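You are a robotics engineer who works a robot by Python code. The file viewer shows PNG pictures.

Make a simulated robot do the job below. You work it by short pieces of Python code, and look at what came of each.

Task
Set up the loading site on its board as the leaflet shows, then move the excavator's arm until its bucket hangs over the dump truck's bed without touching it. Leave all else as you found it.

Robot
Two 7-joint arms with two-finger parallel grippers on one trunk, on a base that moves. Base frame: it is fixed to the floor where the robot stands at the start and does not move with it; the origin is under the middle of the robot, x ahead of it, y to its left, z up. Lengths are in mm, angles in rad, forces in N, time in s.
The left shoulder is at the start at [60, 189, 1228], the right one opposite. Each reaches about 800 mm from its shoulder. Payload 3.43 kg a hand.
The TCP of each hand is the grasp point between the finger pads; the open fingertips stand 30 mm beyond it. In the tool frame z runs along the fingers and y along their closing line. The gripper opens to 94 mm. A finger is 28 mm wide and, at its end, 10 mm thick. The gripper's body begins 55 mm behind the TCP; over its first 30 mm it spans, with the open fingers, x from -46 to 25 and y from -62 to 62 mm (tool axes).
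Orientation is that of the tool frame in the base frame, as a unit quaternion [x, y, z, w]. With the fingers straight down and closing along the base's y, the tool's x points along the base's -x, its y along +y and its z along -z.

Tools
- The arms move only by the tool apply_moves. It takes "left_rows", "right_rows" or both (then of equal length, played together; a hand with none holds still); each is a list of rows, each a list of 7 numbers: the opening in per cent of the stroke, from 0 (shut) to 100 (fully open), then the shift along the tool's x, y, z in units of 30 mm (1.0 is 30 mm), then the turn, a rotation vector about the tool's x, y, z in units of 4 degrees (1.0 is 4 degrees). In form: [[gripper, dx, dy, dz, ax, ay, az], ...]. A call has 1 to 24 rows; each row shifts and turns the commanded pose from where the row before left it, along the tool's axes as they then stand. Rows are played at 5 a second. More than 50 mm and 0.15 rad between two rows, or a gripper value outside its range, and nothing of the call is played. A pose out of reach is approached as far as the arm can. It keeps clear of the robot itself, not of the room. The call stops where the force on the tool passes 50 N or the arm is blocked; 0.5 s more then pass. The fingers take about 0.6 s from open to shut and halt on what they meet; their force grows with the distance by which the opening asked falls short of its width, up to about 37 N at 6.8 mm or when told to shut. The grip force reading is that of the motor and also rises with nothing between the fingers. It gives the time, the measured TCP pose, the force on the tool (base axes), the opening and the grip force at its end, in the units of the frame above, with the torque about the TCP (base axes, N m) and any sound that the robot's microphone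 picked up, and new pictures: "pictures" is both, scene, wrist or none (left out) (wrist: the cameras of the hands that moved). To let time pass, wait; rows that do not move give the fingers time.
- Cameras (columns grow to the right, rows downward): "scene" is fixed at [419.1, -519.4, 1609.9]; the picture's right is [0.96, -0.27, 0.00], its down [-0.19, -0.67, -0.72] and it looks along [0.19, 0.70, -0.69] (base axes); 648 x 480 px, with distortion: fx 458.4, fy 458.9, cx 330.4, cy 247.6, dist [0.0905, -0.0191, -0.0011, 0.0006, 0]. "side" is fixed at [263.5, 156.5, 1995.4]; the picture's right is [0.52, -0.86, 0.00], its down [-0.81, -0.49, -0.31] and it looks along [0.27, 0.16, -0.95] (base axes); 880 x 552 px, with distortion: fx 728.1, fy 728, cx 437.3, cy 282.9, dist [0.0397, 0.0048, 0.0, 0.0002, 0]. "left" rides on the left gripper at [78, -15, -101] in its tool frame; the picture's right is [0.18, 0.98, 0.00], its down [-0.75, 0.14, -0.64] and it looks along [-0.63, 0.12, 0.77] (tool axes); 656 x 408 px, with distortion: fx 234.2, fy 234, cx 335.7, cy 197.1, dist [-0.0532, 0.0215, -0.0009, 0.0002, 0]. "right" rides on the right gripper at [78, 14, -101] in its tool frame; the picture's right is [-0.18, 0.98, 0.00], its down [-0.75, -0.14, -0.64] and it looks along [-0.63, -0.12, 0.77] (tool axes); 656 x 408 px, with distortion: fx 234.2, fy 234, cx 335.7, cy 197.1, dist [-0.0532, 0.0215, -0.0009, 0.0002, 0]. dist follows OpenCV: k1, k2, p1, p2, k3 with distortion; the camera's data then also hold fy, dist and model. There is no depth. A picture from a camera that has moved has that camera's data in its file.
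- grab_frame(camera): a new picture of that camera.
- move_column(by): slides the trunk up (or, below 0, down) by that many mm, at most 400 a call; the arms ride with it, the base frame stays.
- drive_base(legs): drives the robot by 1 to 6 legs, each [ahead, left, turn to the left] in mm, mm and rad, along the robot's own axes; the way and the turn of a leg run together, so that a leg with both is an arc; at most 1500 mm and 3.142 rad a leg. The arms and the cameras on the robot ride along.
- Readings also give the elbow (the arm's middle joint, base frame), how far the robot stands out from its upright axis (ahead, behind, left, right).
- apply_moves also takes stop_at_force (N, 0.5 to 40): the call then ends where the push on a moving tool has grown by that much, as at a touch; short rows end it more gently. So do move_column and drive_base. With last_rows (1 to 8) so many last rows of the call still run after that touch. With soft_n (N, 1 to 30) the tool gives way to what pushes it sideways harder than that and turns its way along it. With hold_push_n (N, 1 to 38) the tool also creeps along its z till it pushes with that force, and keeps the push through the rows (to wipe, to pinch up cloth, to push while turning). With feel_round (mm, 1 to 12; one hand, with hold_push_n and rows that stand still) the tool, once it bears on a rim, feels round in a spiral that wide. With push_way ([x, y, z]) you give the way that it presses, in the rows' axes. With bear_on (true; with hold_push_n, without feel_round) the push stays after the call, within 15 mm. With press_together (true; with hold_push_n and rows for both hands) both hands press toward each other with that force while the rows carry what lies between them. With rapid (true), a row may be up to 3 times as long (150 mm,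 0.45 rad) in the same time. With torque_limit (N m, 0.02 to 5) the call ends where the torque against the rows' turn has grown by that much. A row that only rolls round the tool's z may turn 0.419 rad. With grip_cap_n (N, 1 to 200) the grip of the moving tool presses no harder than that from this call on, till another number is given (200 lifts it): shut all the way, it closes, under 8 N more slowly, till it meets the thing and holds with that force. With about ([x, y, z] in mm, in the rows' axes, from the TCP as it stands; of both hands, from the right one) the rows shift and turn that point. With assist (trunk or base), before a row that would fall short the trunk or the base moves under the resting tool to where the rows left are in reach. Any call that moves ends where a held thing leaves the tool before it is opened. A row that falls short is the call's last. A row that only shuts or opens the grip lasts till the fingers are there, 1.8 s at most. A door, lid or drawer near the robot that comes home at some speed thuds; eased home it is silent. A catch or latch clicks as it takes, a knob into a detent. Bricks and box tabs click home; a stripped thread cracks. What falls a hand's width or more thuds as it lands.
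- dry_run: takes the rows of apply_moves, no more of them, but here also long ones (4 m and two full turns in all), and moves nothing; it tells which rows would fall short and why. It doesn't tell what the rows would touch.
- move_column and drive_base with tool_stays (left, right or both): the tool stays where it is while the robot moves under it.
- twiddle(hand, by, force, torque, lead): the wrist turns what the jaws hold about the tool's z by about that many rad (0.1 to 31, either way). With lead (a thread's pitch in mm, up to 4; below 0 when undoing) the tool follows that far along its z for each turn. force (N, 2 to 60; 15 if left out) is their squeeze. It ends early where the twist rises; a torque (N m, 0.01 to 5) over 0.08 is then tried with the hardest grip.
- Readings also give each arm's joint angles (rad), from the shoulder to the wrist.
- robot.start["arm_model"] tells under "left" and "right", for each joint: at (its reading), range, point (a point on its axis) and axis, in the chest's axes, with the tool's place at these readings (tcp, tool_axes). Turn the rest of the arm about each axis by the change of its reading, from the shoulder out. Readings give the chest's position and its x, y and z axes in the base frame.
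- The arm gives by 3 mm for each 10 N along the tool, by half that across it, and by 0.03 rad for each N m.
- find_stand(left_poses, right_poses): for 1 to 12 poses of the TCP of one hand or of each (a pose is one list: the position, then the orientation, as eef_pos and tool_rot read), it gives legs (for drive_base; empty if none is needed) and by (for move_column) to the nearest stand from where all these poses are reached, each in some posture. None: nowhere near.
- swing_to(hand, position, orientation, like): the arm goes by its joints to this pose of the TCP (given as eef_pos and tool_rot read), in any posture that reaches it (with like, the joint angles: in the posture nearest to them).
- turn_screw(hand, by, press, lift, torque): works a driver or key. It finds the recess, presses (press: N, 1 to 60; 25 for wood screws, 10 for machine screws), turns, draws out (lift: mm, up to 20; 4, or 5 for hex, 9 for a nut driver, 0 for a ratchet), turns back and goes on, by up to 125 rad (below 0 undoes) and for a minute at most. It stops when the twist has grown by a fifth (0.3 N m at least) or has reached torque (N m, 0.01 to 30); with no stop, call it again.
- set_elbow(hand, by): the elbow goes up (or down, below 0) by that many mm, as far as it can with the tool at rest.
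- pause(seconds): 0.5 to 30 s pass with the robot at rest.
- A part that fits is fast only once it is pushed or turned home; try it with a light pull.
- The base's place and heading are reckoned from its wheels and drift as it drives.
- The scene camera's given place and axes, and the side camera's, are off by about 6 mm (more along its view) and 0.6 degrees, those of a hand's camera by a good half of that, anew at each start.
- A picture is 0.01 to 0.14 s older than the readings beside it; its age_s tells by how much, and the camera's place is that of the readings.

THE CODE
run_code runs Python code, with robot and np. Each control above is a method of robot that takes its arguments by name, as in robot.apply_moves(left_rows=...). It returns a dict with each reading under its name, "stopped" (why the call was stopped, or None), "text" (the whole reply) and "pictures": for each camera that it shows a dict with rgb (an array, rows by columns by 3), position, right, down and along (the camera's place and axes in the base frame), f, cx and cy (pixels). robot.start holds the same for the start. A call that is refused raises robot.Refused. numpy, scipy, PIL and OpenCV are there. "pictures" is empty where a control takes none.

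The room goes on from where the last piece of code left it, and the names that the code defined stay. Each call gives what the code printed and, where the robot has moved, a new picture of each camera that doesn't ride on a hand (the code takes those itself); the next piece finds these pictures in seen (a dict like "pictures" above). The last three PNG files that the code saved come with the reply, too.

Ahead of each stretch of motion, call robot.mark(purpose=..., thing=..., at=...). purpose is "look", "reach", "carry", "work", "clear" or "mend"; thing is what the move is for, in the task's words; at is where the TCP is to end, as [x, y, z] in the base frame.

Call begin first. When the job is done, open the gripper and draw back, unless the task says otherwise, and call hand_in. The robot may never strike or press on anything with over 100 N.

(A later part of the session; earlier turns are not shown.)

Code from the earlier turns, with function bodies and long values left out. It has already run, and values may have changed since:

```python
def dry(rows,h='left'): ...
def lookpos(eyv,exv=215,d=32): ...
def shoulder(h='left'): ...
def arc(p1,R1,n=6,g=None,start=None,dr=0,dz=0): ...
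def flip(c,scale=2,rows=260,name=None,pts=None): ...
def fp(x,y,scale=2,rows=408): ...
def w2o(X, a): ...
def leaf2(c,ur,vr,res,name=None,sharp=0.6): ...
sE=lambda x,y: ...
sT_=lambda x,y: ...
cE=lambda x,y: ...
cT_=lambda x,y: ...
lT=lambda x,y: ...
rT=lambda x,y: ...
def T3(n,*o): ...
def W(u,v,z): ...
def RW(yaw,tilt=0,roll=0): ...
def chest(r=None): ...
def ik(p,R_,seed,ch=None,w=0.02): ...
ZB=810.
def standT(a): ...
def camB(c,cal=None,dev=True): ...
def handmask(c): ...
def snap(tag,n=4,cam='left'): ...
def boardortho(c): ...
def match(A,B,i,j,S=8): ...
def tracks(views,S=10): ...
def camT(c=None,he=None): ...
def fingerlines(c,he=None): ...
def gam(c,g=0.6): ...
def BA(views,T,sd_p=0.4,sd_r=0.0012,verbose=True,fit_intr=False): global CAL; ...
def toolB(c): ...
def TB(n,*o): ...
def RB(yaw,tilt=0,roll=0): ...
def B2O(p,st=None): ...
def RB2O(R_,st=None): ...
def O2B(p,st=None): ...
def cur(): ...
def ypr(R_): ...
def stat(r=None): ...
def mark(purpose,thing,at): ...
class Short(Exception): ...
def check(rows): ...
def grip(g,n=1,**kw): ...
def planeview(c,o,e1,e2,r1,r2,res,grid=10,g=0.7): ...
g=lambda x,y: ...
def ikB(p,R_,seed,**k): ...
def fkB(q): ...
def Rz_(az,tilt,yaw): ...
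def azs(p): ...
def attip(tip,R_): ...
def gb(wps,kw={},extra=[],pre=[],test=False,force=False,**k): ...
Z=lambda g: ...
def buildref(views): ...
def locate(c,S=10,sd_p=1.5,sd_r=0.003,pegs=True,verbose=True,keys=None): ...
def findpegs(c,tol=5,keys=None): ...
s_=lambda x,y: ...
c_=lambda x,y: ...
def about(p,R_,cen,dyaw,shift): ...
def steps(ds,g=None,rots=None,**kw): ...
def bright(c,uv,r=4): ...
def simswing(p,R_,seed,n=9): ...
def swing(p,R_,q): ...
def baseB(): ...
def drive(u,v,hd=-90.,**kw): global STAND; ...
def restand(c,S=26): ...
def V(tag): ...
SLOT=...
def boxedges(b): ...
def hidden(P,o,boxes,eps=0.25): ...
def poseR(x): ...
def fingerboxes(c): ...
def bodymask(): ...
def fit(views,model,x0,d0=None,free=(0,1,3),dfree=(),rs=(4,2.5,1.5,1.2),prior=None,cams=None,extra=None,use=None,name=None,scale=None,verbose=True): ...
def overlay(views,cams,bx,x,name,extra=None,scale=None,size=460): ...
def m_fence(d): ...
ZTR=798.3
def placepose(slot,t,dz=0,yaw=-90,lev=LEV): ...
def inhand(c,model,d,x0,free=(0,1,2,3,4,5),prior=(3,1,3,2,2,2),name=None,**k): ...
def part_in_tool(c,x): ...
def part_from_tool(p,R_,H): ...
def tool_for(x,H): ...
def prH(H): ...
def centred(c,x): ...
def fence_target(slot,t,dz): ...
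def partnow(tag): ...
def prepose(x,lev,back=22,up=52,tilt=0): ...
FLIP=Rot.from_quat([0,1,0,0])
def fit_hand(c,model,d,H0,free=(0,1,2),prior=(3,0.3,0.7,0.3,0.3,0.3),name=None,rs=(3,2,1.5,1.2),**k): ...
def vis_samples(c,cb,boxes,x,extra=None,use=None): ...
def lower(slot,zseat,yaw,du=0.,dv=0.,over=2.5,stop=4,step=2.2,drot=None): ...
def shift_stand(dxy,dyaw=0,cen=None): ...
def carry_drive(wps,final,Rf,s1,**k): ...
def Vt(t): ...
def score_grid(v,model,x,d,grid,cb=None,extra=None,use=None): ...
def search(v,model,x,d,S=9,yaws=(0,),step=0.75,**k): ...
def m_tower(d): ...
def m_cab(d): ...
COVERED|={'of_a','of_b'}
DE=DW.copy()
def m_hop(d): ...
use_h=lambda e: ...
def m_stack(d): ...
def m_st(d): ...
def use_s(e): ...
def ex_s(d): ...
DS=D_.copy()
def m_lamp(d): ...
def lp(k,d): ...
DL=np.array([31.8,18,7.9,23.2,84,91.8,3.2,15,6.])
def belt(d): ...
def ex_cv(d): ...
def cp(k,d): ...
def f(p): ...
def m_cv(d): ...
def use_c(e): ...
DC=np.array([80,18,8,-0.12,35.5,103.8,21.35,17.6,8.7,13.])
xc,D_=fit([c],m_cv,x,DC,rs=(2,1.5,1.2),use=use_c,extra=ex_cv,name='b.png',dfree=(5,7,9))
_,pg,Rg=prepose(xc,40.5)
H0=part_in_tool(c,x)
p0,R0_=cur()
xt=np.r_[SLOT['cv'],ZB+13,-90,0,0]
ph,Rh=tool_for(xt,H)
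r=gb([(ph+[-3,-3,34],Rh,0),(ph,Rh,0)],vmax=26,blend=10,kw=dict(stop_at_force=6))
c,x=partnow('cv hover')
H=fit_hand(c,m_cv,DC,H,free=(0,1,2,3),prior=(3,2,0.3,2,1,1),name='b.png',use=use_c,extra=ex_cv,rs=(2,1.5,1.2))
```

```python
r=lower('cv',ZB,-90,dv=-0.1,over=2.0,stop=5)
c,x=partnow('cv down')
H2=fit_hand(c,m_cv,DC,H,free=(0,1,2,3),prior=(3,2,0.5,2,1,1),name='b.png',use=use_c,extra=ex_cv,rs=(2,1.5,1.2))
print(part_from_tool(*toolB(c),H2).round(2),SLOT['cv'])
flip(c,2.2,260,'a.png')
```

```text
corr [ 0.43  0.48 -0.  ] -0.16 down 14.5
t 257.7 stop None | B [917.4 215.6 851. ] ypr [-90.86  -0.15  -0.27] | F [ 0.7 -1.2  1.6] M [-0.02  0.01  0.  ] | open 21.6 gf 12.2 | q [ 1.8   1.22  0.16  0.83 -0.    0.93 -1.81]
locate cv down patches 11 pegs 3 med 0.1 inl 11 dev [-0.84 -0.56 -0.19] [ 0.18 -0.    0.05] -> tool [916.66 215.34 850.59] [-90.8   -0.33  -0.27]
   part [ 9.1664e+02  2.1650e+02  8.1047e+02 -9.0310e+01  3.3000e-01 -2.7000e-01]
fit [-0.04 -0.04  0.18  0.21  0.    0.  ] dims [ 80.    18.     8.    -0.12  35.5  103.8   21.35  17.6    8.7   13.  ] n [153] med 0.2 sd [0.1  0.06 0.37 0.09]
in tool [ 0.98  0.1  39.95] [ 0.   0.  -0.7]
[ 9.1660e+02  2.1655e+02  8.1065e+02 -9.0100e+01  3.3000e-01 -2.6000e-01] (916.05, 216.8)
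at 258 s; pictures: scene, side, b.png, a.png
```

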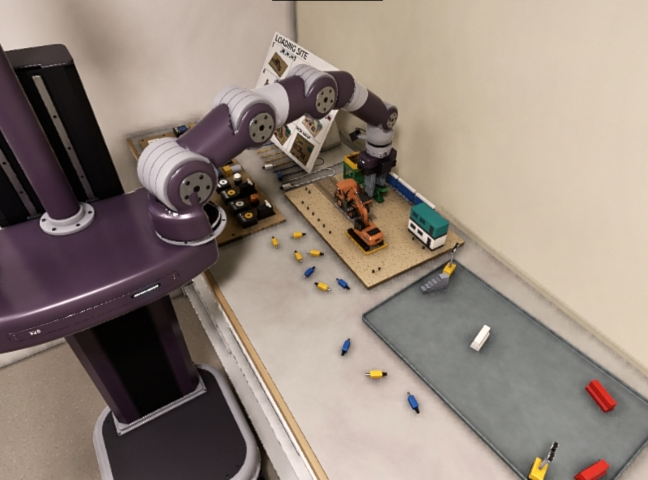

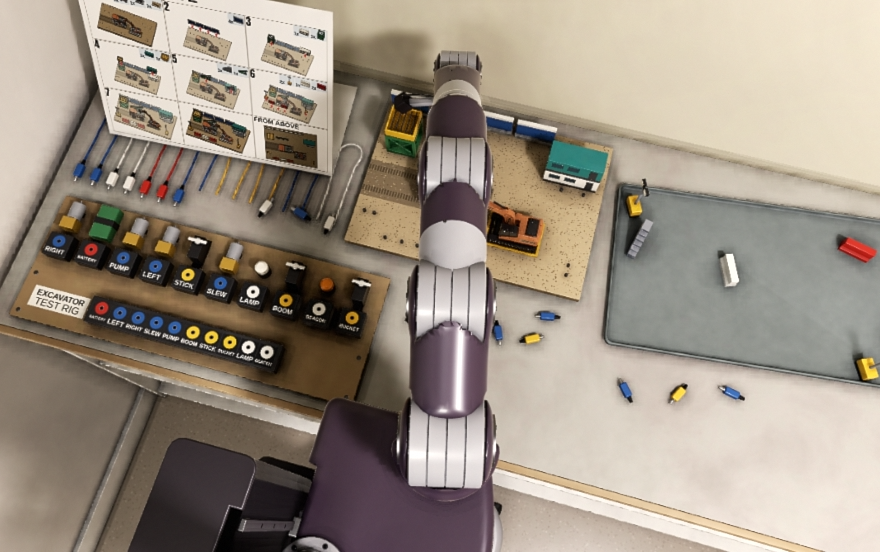

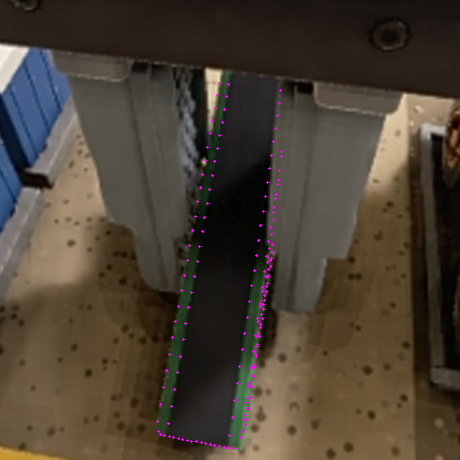

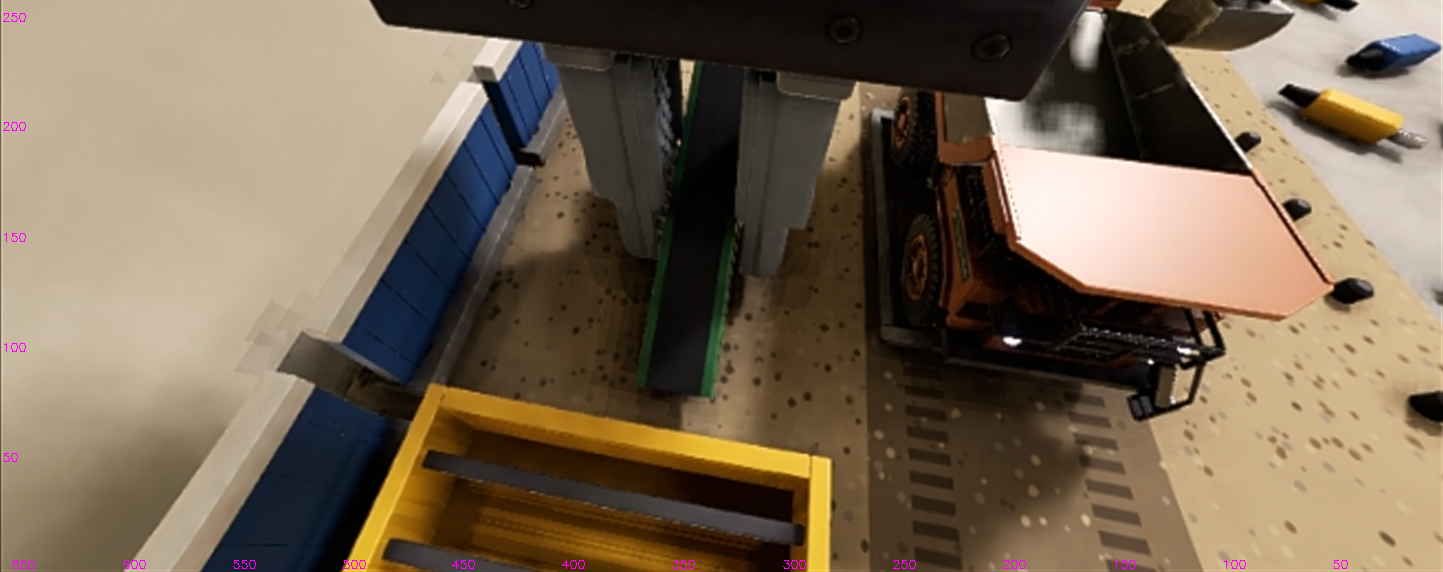

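```python
COVERED|={'cv_a','cv_b'}
def st_grasp(x,h=3.0,off=7.0,tilt=-4):
    a=np.radians(x[3]); f_=np.array([-np.sin(a),np.cos(a),0]); R_=RB(x[3]-90,tilt); return attip(np.asarray(x[:3])-off*f_+[0,0,h],R_),R_
xs0=np.array([833.5,-137.5,ZTR,-13.1,0,0]); pg,Rg=st_grasp(xs0); pp=pg+[-6,0,64]; print(pg,pp)
p0,R0_=cur()
mark('clear','conveyor',p0+[0,0,50])
r=steps([[0,0,0],[0,0,0]],g=[32,42])
c=snap('cv rel'); locate(c)
XCV,_=fit([c],m_cv,part_from_tool(*toolB(c),H2),DC,free=(0,1,2,3),rs=(2,1.5,1.2),use=use_c,extra=ex_cv,prior=[3,3,1,3,1,1])
mark('reach','grey stairs',pg)
p0,R0_=cur()
r=gb([(p0+[0,0,48],R0_,42),(np.array([878,90,930.]),RB(-94,-1),44),(np.array([848,-30,934.]),RB(-99,-3),60),(pp+[2,8,36],Rg,78),(pp,Rg,78)],vmax=34,blend=12)
c=snap('st pre'); locate(c)
x=search(c,m_st,xs0,DS,S=7,yaws=(-2,0,2),use=use_s,extra=ex_s); xs0,D_=fit([c],m_st,x,DS,dfree=(0,1,2,3,4),rs=(2,1.5,1.2),use=use_s,extra=ex_s,name='b.png')
flip(c,2.2,260,'a.png')
```

```text
[ 831.43912897 -146.35606564  831.22692151] [ 825.43912897 -146.35606564  895.22692151]
t 258.7 stop None | B [917.1 216.7 848.8] ypr [-90.83  -0.26  -0.29] | F [ 0.2 -0.3 -0.2] M [-0.03  0.01  0.  ] | open 39.4 gf 0.1 | q [ 1.8   1.22  0.16  0.83 -0.    0.92 -1.81]
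locate cv rel patches 10 pegs 2 med 0.11 inl 9 dev [-0.44 -1.6   0.23] [0.25 0.02 0.05] -> tool [916.65 215.56 848.65] [-90.78  -0.51  -0.31]
fit [ 9.1631e+02  2.1681e+02  8.1094e+02 -9.0120e+01  5.1000e-01 -3.1000e-01] dims [ 80.    18.     8.    -0.12  35.5  103.8   21.35  17.6    8.7   13.  ] n [194] med 0.19 sd [0.04 0.12 0.41 0.06]
t 262.8 stop None | B [ 824.9 -144.9  896.3] ypr [-102.94   -3.74    0.42] | F [ 1.  -1.1 -1.1] M [ 0.01 -0.    0.01] | open 73.8 gf 0.1 | q [ 1.05  0.9   0.3   1.14 -0.09  0.81 -1.22]
    rows 14 miss [-0.6  1.5  1.1] [-0.34 -0.35  0.13]
locate: too few 0
search 10.82 [ 836.2 -135.5  798.3  -15.1    0.     0. ]
fit [ 836.06 -136.57  798.3   -13.14    0.      0.  ] dims [60.14 13.18 40.44  8.76  8.02] n [121] med 0.12 sd [0.3  1.07 0.33 0.33 2.19 1.91 2.35 0.09]
at 263 s; pictures: scene, side, b.png, a.png
```

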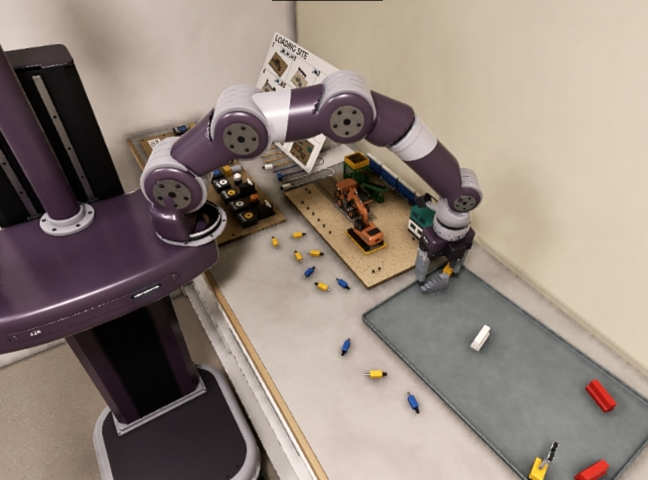

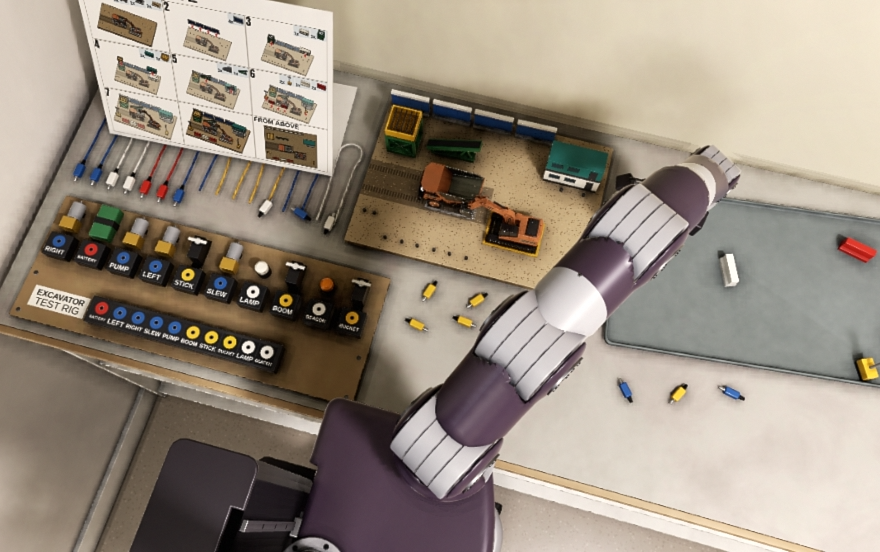

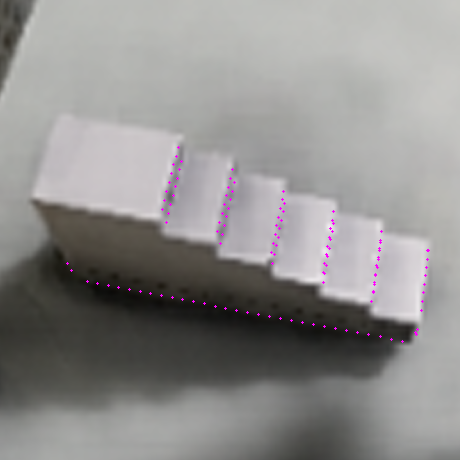

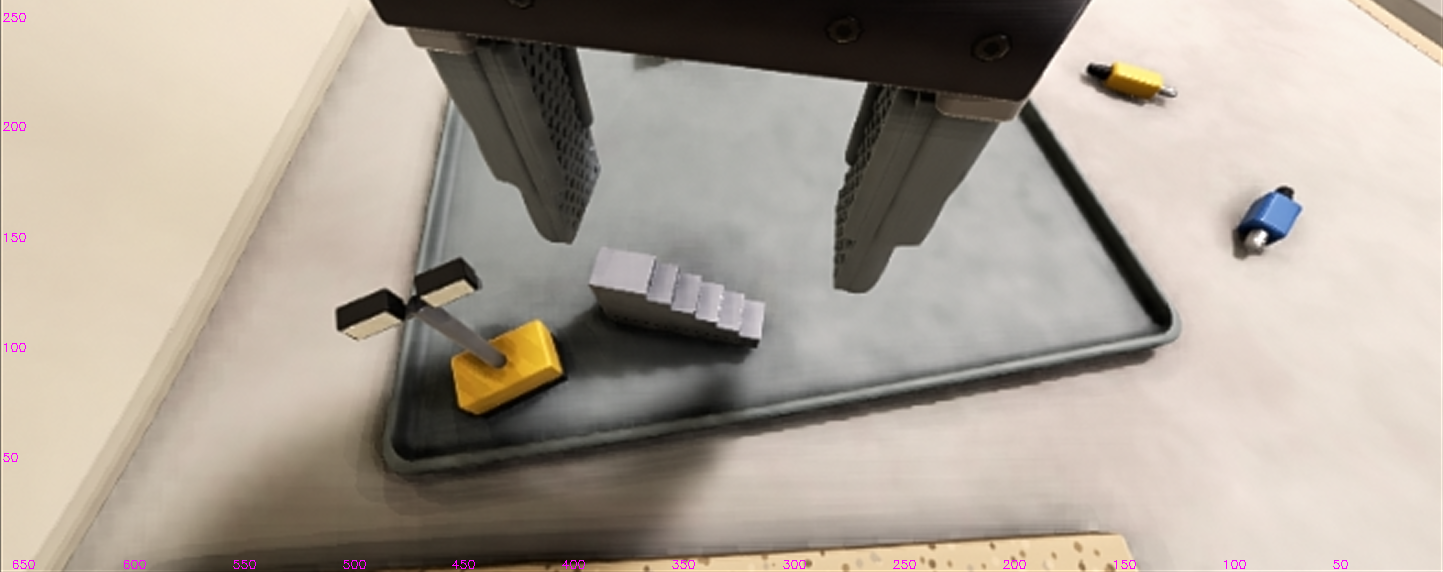

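```python
def st_prof(d):
    L,h,h1,tr=d[0],d[2],d[3],d[4]; r=(h-h1)/5; P=[(-L/2,0)]
    for i in range(6): P+=[(-L/2+i*tr,h1+i*r),(-L/2+(i+1)*tr if i<5 else L/2,h1+i*r)]
    return P+[(L/2,0)]
def m_st(d):
    P=st_prof(d); w=round(d[1]/2-0.15,1)+0.00377
    return [(P[1+2*i][0]+0.1,d[0]/2-0.1,-w,w,0.1,P[1+2*i][1]-0.1) for i in range(6)]
def ex_s(d):
    P=st_prof(d); w=d[1]/2; E=[]
    for i,(a,b) in enumerate(zip(P,P[1:]+P[:1])):
        E+=[[[a[0],s*w,a[1]],[b[0],s*w,b[1]]] for s in (-1,1)]+[[[a[0],-w,a[1]],[a[0],w,a[1]]]]
    return E
use_s=use_c
DS=np.array([60,14,40.7,13.3,8.])
x_,D_=fit([Vt('wc at')],m_st,np.r_[834,-137,ZTR,-13.1,0,0],DS,dfree=range(5),rs=(2,1.5,1.2),use=use_s,extra=ex_s,name='a.png')
x_,D_=fit([Vt('wc pre')],m_st,np.r_[833,-137,ZTR,-13.1,0,0],DS,dfree=range(5),rs=(2,1.5,1.2),use=use_s,extra=ex_s)
xs0,D_=fit([c],m_st,xs0,DS,dfree=range(5),rs=(2,1.5,1.2),use=use_s,extra=ex_s,name='b.png')
x=search(c,m_lamp,np.r_[901,-116,ZTR,23.3,0,0],DL,S=5); xl1,D_=fit([c],m_lamp,x,DL,dfree=(0,1,3,5),rs=(1.5,1.2),name='c.png')
```

```text
fit [ 834.03 -136.96  798.3   -13.16    0.      0.  ] dims [59.38 14.08 40.59 13.14  7.94] n [276] med 0.1 sd [0.11 0.08 0.22 0.21 0.1  0.09 0.11 0.03]
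fit [ 834.86 -136.05  798.3   -12.81    0.      0.  ] dims [60.17 14.17 40.86 13.4   8.02] n [190] med 0.1 sd [0.2  0.15 0.37 0.35 0.15 0.25 0.24 0.06]
fit [ 835.92 -136.97  798.3   -13.2     0.      0.  ] dims [60.32 14.03 39.34 11.93  8.1 ] n [218] med 0.09 sd [0.08 0.12 0.25 0.19 0.1  0.41 0.59 0.03]
search 15.81 [ 899.  -116.5  798.3   23.3    0.     0. ]
fit [ 898.71 -116.82  798.3    23.36    0.      0.  ] dims [31.71 17.45  7.9  23.26 84.   90.97  3.2  15.    6.  ] n [285] med 0.13 sd [0.06 0.04 0.14 0.11 0.11 0.19 0.1 ]
at 263 s; pictures: a.png, b.png, c.png
```

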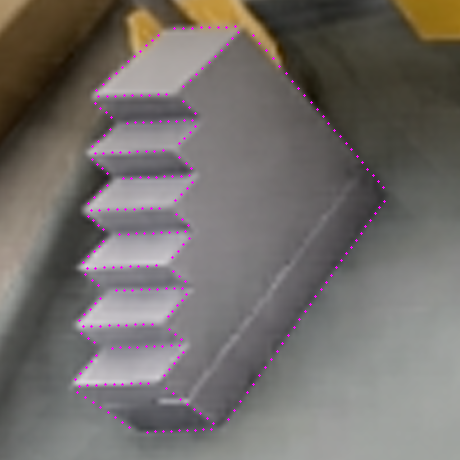

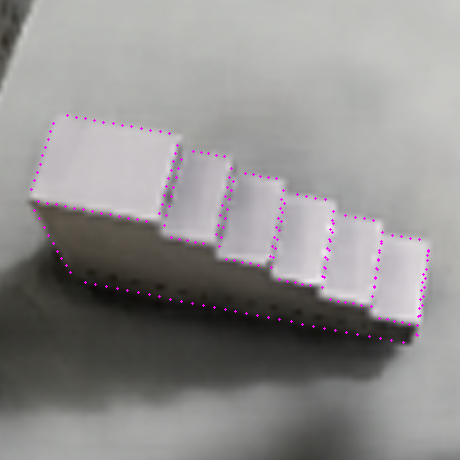

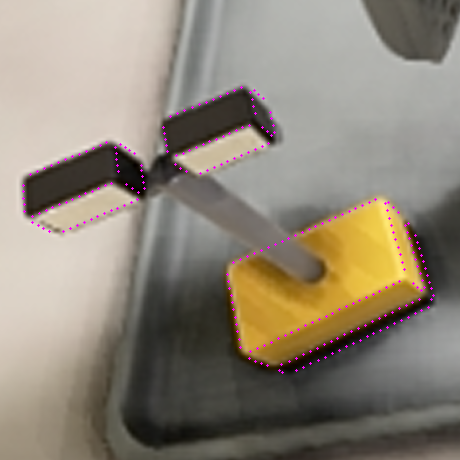

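```python
DS=np.array([60,14,40.6,13.2,8.])
xs0,_=fit([c],m_st,xs0,DS,rs=(1.5,1.2),use=use_s,extra=ex_s)
pg,Rg=st_grasp(xs0,h=3.0)
r=gb([(pg+[-1,0,44],Rg,78),(pg,Rg,75)],vmax=22,blend=8,kw=dict(stop_at_force=6))
c=snap('st at')
x=search(c,m_st,xs0,DS,S=4,use=use_s,extra=ex_s); x,_=fit([c],m_st,x,DS,free=(0,1,2,3),rs=(2,1.5,1.2),use=use_s,extra=ex_s,name='b.png',prior=[4,4,1.5,3,1,1])
H0=part_in_tool(c,x); print(H0[0].round(2),(H0[1]).as_euler('ZYX',degrees=True).round(2))
p,R_=toolB(c); print('tip over floor',(p+R_.apply([0,0,30]))[2]-x[2])
flip(c,2.2,260,'a.png')
```

```text
fit [ 835.99 -136.62  798.3   -13.23    0.      0.  ] dims [60.  14.  40.6 13.2  8. ] n [214] med 0.13 sd [0.04 0.04 0.13]
t 266.0 stop None | B [ 834.6 -145.9  831.9] ypr [-1.0329e+02 -4.0200e+00  6.0000e-02] | F [ 0.2 -0.8  0.3] M [-0.   -0.01 -0.01] | open 70.2 gf 0.2 | q [ 1.06  1.09  0.29  1.01 -0.1   0.77 -1.22]
    rows 4 miss [ 0.7 -0.4  0.7] [ 0.01 -0.07 -0.06]
search 10.57 [ 835.7 -136.1  798.3  -13.2    0.     0. ]
fit [ 835.89 -135.88  797.8   -13.3     0.      0.  ] dims [60.  14.  40.6 13.2  8. ] n [276] med 0.18 sd [0.03 0.09 0.16 0.12]
[ 7.64 -1.1  34.71] [ 9.0010e+01 -6.0000e-02  1.7598e+02]
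tip over floor 4.159799191632715
at 266 s; pictures: scene, side, b.png, a.png
```

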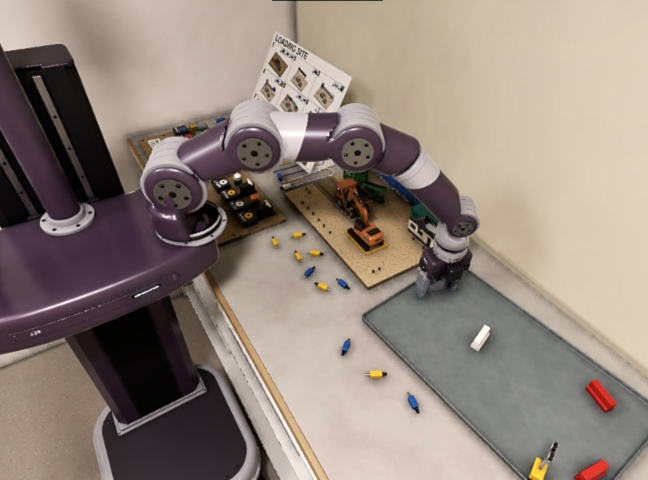

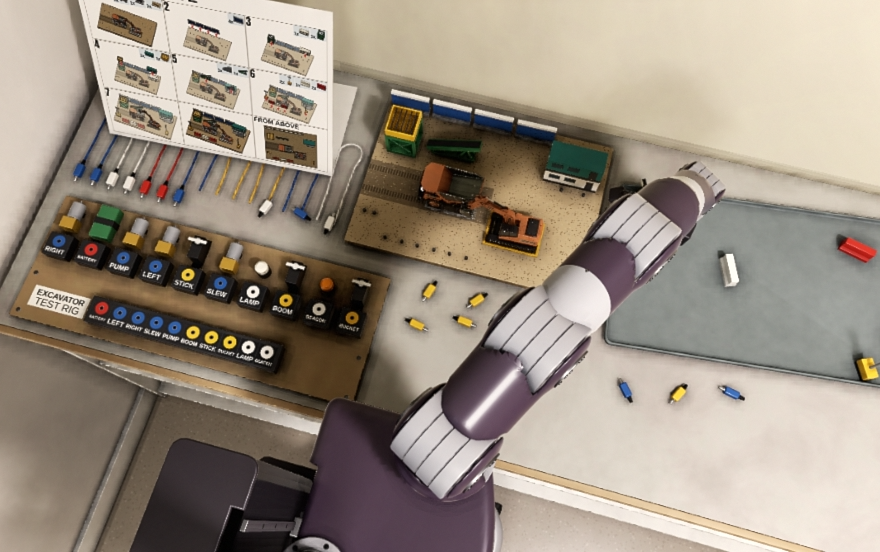

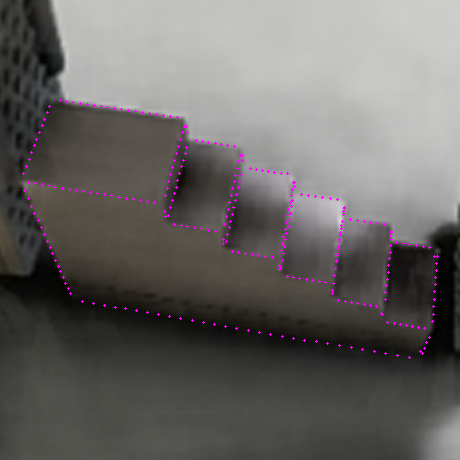

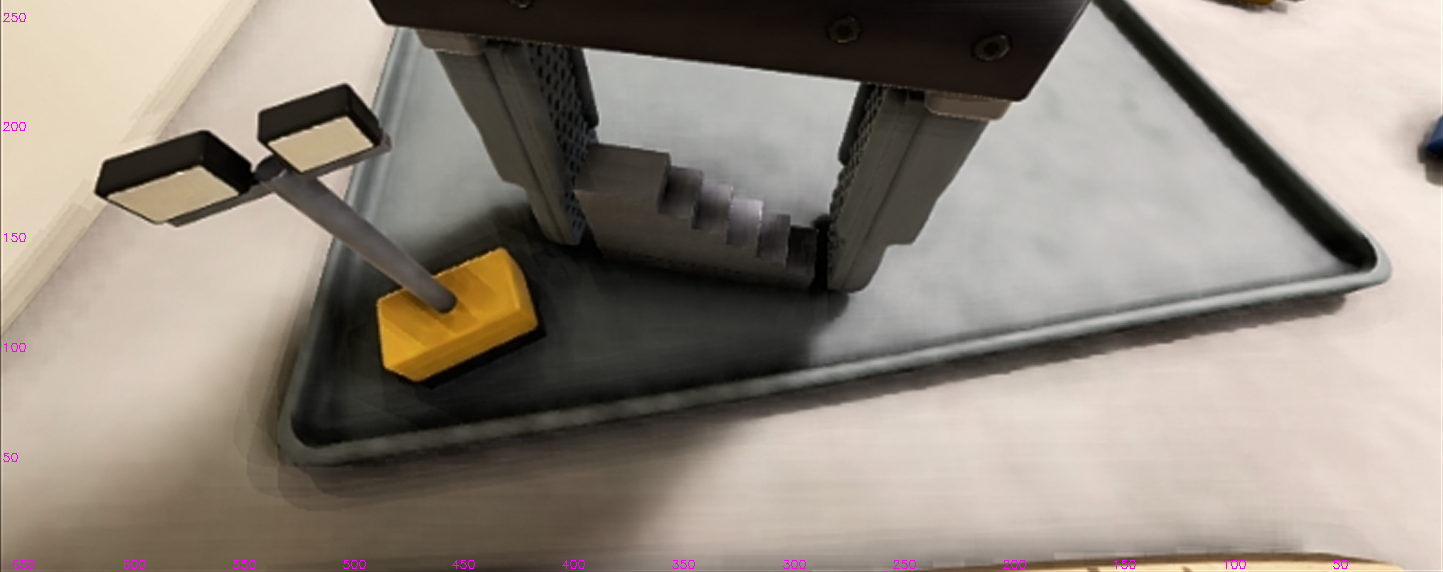

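```python
r=steps([[0.1,0.6,-1.5],[0,0,0]],g=[70,0],grip_cap_n=13)
c=snap('st held')
H=fit_hand(c,m_st,DS,(H0[0]+[-0.6,0,-1.3],H0[1]),free=(0,1,2,3,4,5),prior=(3,3,2,2,4,2),name='b.png',use=use_s,extra=ex_s,rs=(3,2,1.5,1.2))
print(part_from_tool(*toolB(c),H).round(2))
flip(c,2.2,260,'a.png')
```

```text
t 267.1 stop None | B [ 834.2 -145.7  831.9] ypr [-103.36   -4.28   -0.24] | F [0.1 0.5 2.6] M [ 0.01 -0.03  0.02] | open 61.6 gf 10.9 | q [ 1.06  1.09  0.29  1.   -0.1   0.78 -1.22]
fit [ 0.15 -0.03 -0.67  0.27  0.2   0.37] dims [60.  14.  40.6 13.2  8. ] n [255] med 0.19 sd [0.11 0.19 0.19 0.2  0.24 0.46]
in tool [ 6.97 -0.95 34.07] [  3.09  -2.66 -90.22]
[ 8.3532e+02 -1.3626e+02  7.9844e+02 -1.3080e+01  5.1000e-01  6.3000e-01]
at 267 s; pictures: scene, side, b.png, a.png
```

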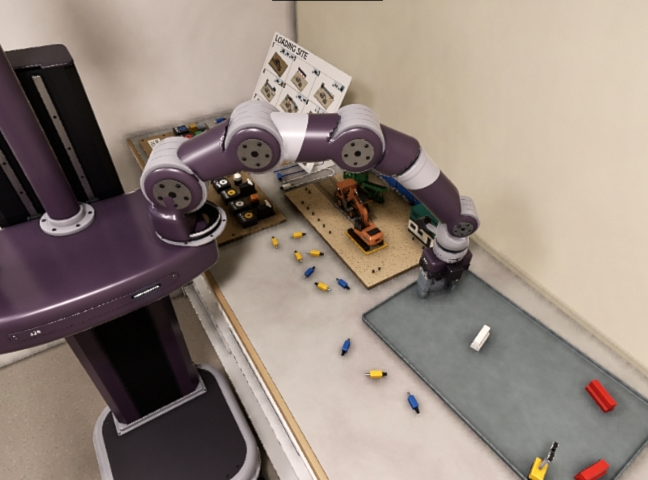

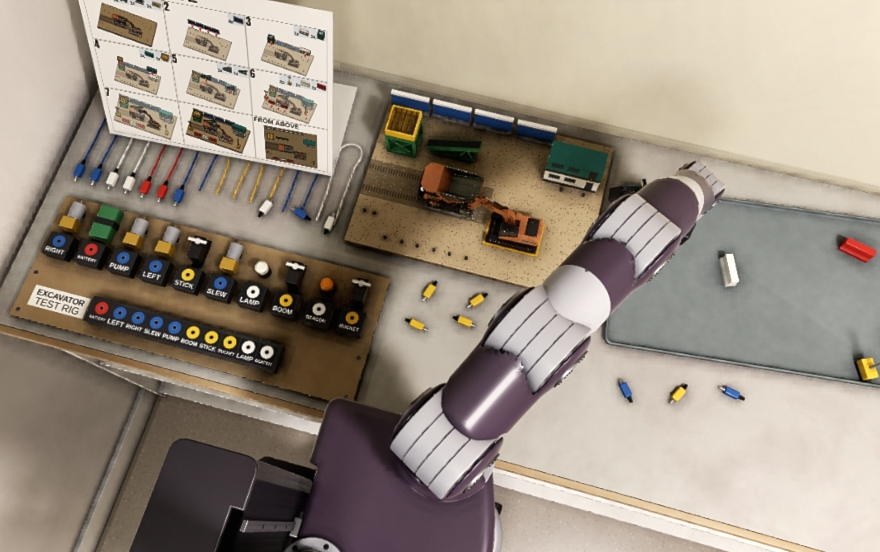

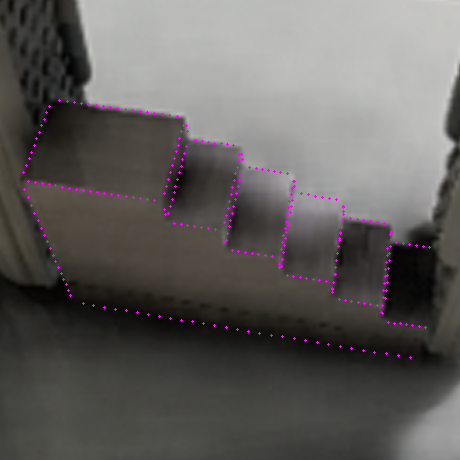

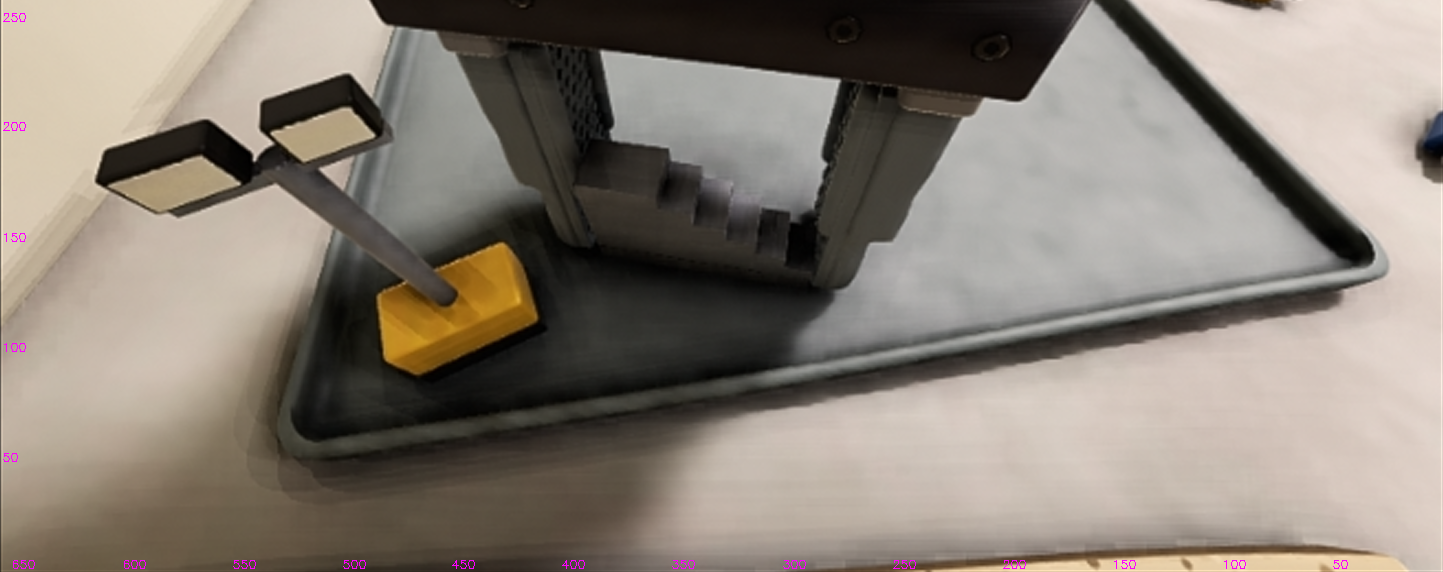

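```python
xt=np.r_[SLOT['st'],ZB+13,-90,0,0]; ph,Rh=tool_for(xt,H); print(ph.round(1),ypr(Rh))
mark('carry','grey stairs',ph)
p0,R0_=cur()
pf=ph+[-16,0,8]
r=gb([(p0+[-2,-1,22],R0_,0),(np.array([828,-112,876.]),RB(-125,-4),0),(np.array([850,-45,872.]),RB(-163,-4),0),(pf,Rh,0)],vmax=28,wmax=0.13,blend=12)
c,x=partnow('st front')
H=fit_hand(c,m_st,DS,H,free=(0,1,2,3,4,5),prior=(3,3,2,2,4,2),name='b.png',use=use_s,extra=ex_s,rs=(3,2,1.5,1.2))
print(part_from_tool(*toolB(c),H).round(2))
flip(c,2.2,260,'a.png')
```

```text
[887.   -8.1 856.6] [179.76  -3.66   0.27]
t 270.1 stop None | B [871.6  -3.8 863.9] ypr [179.81  -3.79   0.56] | F [-0.1 -0.2  0.7] M [ 0.03 -0.02 -0.  ] | open 61.6 gf 10.7 | q [ 1.37  0.89  0.36  1.21 -0.    0.61 -2.94]
    rows 12 miss [ 0.6  4.2 -0.7] [-0.29 -0.13  0.04]
locate st front patches 36 pegs 0 med 0.08 inl 36 dev [-1.26 -2.4  -0.61] [0.06 0.03 0.12] -> tool [870.36  -6.25 863.28] [179.93  -3.76   0.5 ]
   part [ 8.7956e+02 -5.6000e+00  8.2973e+02 -8.9840e+01 -2.3000e-01  1.0000e-01]
fit [-0.05  0.31 -0.42  0.17  0.35  1.1 ] dims [60.  14.  40.6 13.2  8. ] n [253] med 0.21 sd [0.1  0.18 0.18 0.2  0.22 0.32]
in tool [ 7.26 -1.01 34.51] [  2.51  -1.51 -90.39]
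[ 8.7987e+02 -5.5500e+00  8.2931e+02 -8.9670e+01  1.2000e-01  1.2000e+00]
at 270 s; pictures: scene, side, b.png, a.png
```

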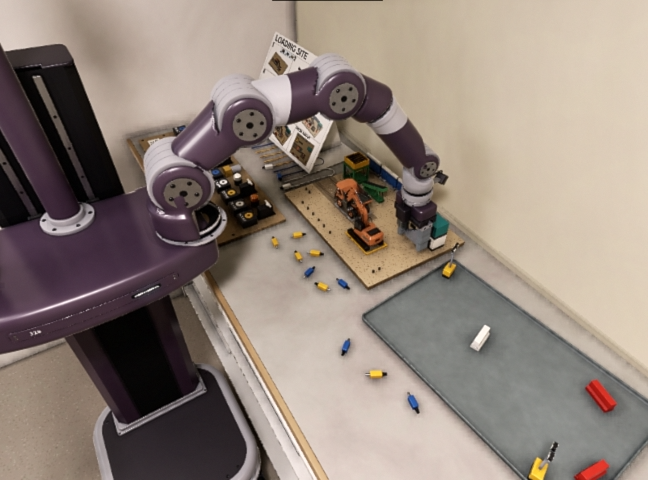

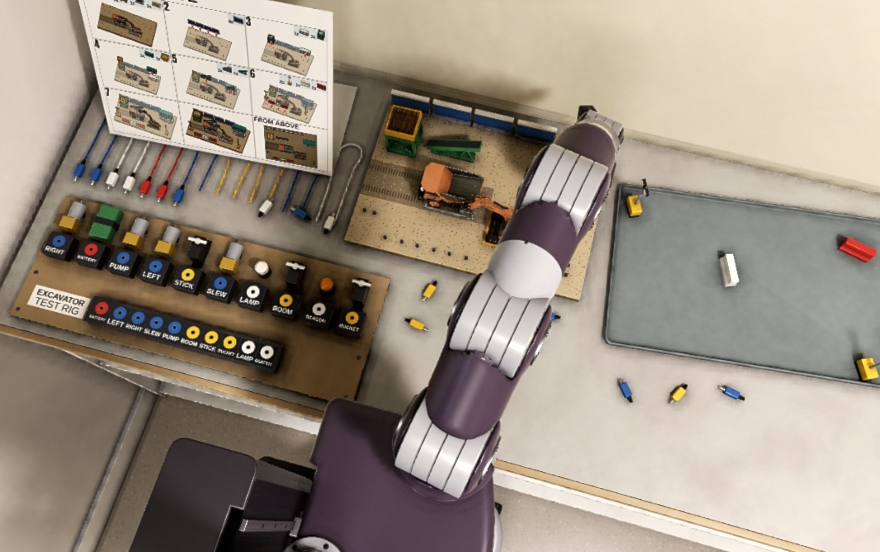

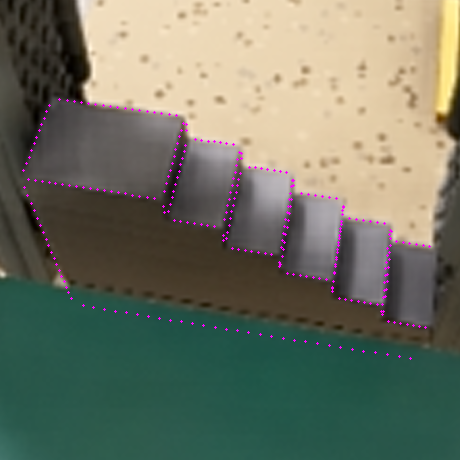

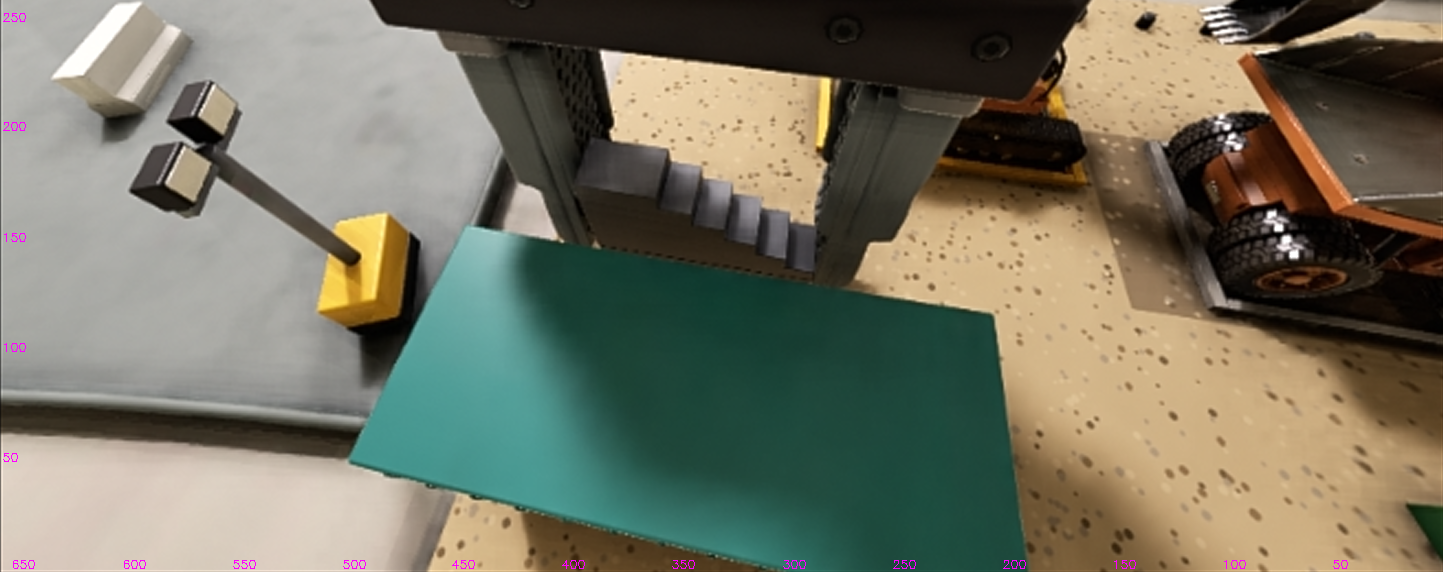

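```python
use_top=lambda e: use_s(e) and min(e[0][2],e[1][2])>5
Hh=fit_hand(Vt('st held'),m_st,DS,H,free=(0,1,2,3,4,5),prior=(3,3,2,2,4,2),use=use_top,extra=ex_s,rs=(2,1.5,1.2))
Hn=fit_hand(c,m_st,DS,Hh,free=(0,1,2,3,4,5),prior=(3,3,2,2,4,2),use=use_top,extra=ex_s,rs=(2,1.5,1.2))
Hg=fit_hand(Vt('st held'),m_st,DS,Hh,free=(0,1,2,3,4,5),prior=(3,3,2,2,4,2),use=use_s,extra=ex_s,rs=(2,1.5,1.2))
for h in (Hh,Hn,Hg): print(part_from_tool(*toolB(c),h).round(2))
x,_=fit([c],m_cab,np.r_[926.8,2.5,847.5,-90,0,0],DE,free=(0,1,2,3),rs=(3,2,1.5,1.2),name='b.png',use=lambda e:min(e[0][2],e[1][2])>30)
```

```text
fit [ 0.    0.71  0.37  0.62 -0.23  0.99] dims [60.  14.  40.6 13.2  8. ] n [207] med 0.15 sd [0.12 0.27 0.24 0.33 0.29 0.46]
in tool [ 7.98 -1.01 34.17] [  1.57  -0.89 -91.02]
fit [ 0.16 -0.68 -0.44 -0.41 -0.09 -0.84] dims [60.  14.  40.6 13.2  8. ] n [229] med 0.19 sd [0.12 0.26 0.22 0.3  0.26 0.37]
in tool [ 7.29 -0.84 34.59] [  2.14  -1.63 -90.61]
fit [-0.27 -0.22 -0.18 -0.46  0.58 -0.19] dims [60.  14.  40.6 13.2  8. ] n [251] med 0.15 sd [0.1  0.17 0.19 0.22 0.24 0.35]
in tool [ 7.76 -1.27 34.34] [  2.16  -0.59 -90.55]
[ 8.8057e+02 -5.5500e+00  8.2970e+02 -8.9050e+01 -1.2000e-01  2.1900e+00]
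[ 8.7991e+02 -5.7200e+00  8.2924e+02 -8.9470e+01 -2.0000e-01  1.3500e+00]
[ 8.8036e+02 -5.2900e+00  8.2951e+02 -8.9490e+01  4.7000e-01  2.0100e+00]
fit [926.78   1.26 848.29 -90.29   0.     0.  ] dims [96.2 40.  37.   7.2 96.2 40. ] n [103] med 0.14 sd [0.03 0.02 0.04 0.06]
at 270 s; pictures: b.png
```

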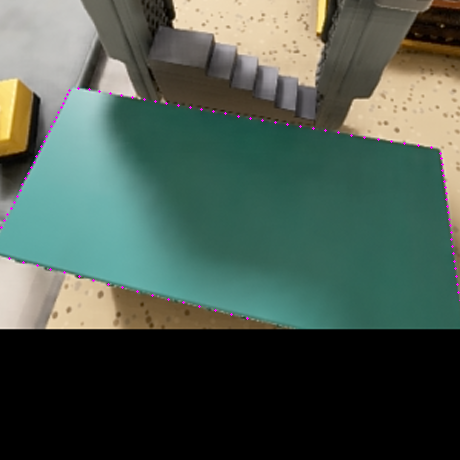

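```python
Hprev=H
R0H=part_in_tool(Vt('st held'),np.r_[835.4,-136.3,798.3,-13.1,0.3,0.4])[1]
H=(np.array([7.15,-0.95,34.3]),R0H)
print(part_from_tool(*toolB(c),H).round(2))
xt=np.r_[SLOT['st'][0]-0.4,SLOT['st'][1],ZB+11,-90,0,0]; ph,Rh=tool_for(xt,H)
r=gb([(ph+[-3,0,3],Rh,0),(ph,Rh,0)],vmax=8,blend=3,kw=dict(stop_at_force=4))
c,x=partnow('st hover')
xx,_=fit([c],m_cab,np.r_[926.78,1.26,848.29,-90.29,0,0],DE,free=(0,1,2,3),rs=(3,2,1.5,1.2),use=lambda e:min(e[0][2],e[1][2])>30)
flip(c,2.2,260,'a.png')
```

```text
[ 8.7975e+02 -5.6100e+00  8.2951e+02 -8.9860e+01 -4.4000e-01 -1.2000e-01]
t 271.3 stop None | B [886.8  -9.2 853.6] ypr [ 1.7942e+02 -3.8900e+00 -1.0000e-02] | F [-0.3  0.3 -1.2] M [-0.   -0.01 -0.03] | open 61.6 gf 11.2 | q [ 1.37  0.98  0.32  1.12 -0.02  0.65 -2.94]
    rows 3 miss [ 0.5 -1.1 -1.2] [ 0.07 -0.01 -0.33]
locate st hover patches 35 pegs 1 med 0.11 inl 35 dev [-0.31  0.61  0.41] [-0.1  -0.06  0.04] -> tool [886.57  -8.86 853.93] [ 1.7948e+02 -3.9500e+00  9.0000e-02]
   part [ 8.9608e+02 -8.0500e+00  8.2021e+02 -9.0290e+01 -3.0000e-02  7.0000e-02]
fit [926.66   1.33 848.27 -90.18   0.     0.  ] dims [96.2 40.  37.   7.2 96.2 40. ] n [120] med 0.15 sd [0.02 0.03 0.04 0.04]
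at 271 s; pictures: scene, side, a.png
```

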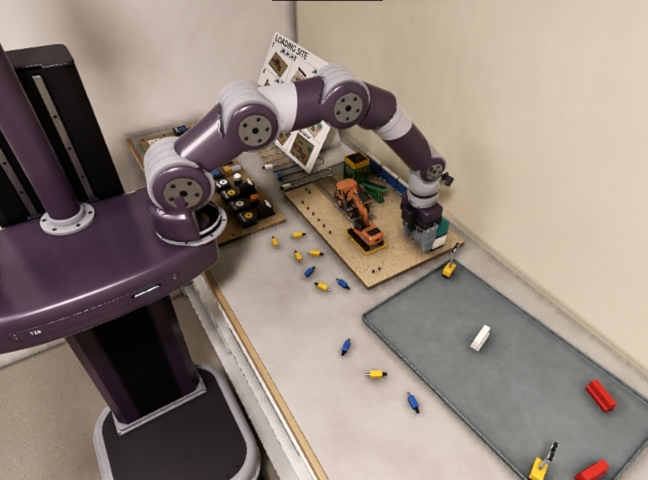

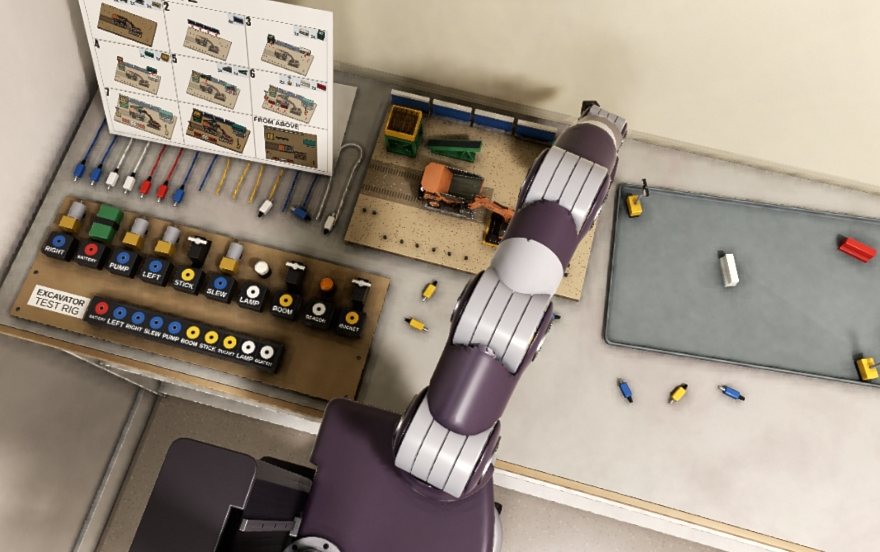

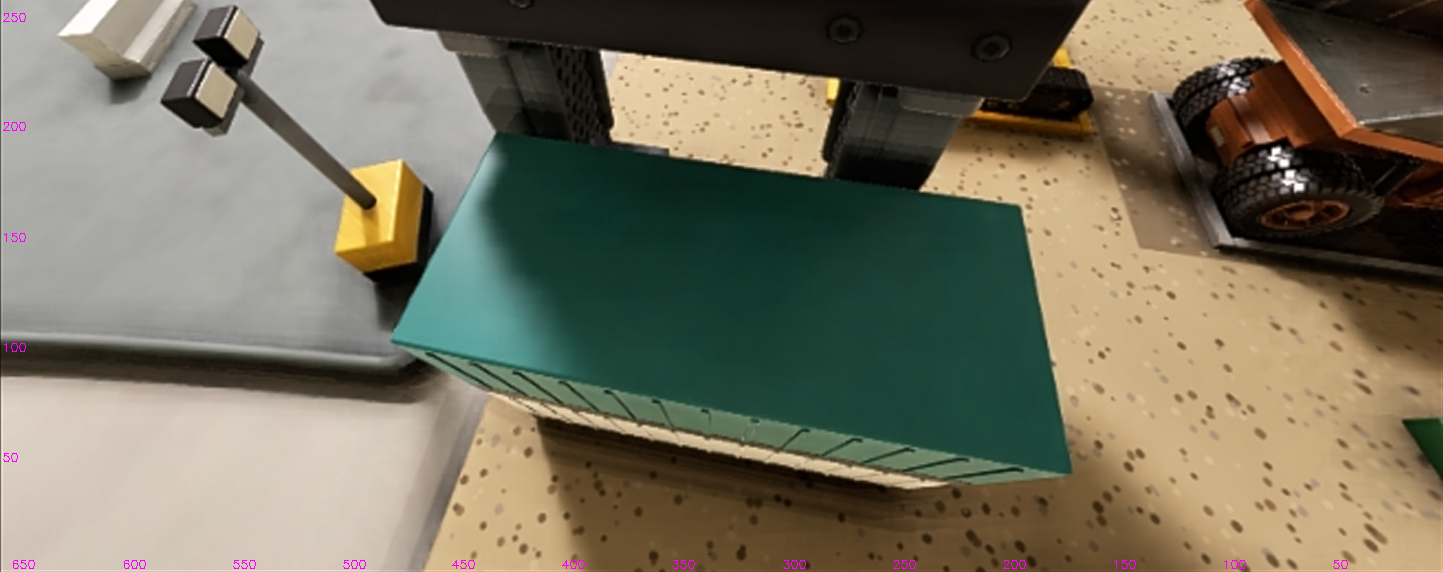

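```python
r=lower('st',ZB,-90,du=-0.1,over=2.0,stop=5)
c,x=partnow('st down')
xx,_=fit([c],m_cab,np.r_[926.78,1.26,848.29,-90.29,0,0],DE,free=(0,1,2,3),rs=(3,2,1.5,1.2),use=lambda e:min(e[0][2],e[1][2])>30)
flip(c,2.2,260,'a.png')
```

```text
corr [-0.02  0.71 -0.  ] 0.29 down 12.2
t 272.8 stop None | B [887.3  -7.3 843.2] ypr [ 1.7991e+02 -3.9500e+00 -4.0000e-02] | F [-1.3  0.7  2.1] M [0.06 0.02 0.02] | open 61.6 gf 11.0 | q [ 1.37  1.01  0.32  1.1  -0.02  0.65 -2.92]
locate st down patches 27 pegs 2 med 0.12 inl 27 dev [ 0.1  -0.4  -0.02] [-0.02  0.06  0.07] -> tool [887.34  -7.8  843.25] [ 1.7998e+02 -3.8900e+00 -3.0000e-02]
   part [ 8.9680e+02 -6.8400e+00  8.0952e+02 -8.9780e+01  9.0000e-02  0.0000e+00]
fit [926.71   1.42 848.17 -90.16   0.     0.  ] dims [96.2 40.  37.   7.2 96.2 40. ] n [120] med 0.12 sd [0.02 0.02 0.03 0.03]
at 273 s; pictures: scene, side, a.png
```

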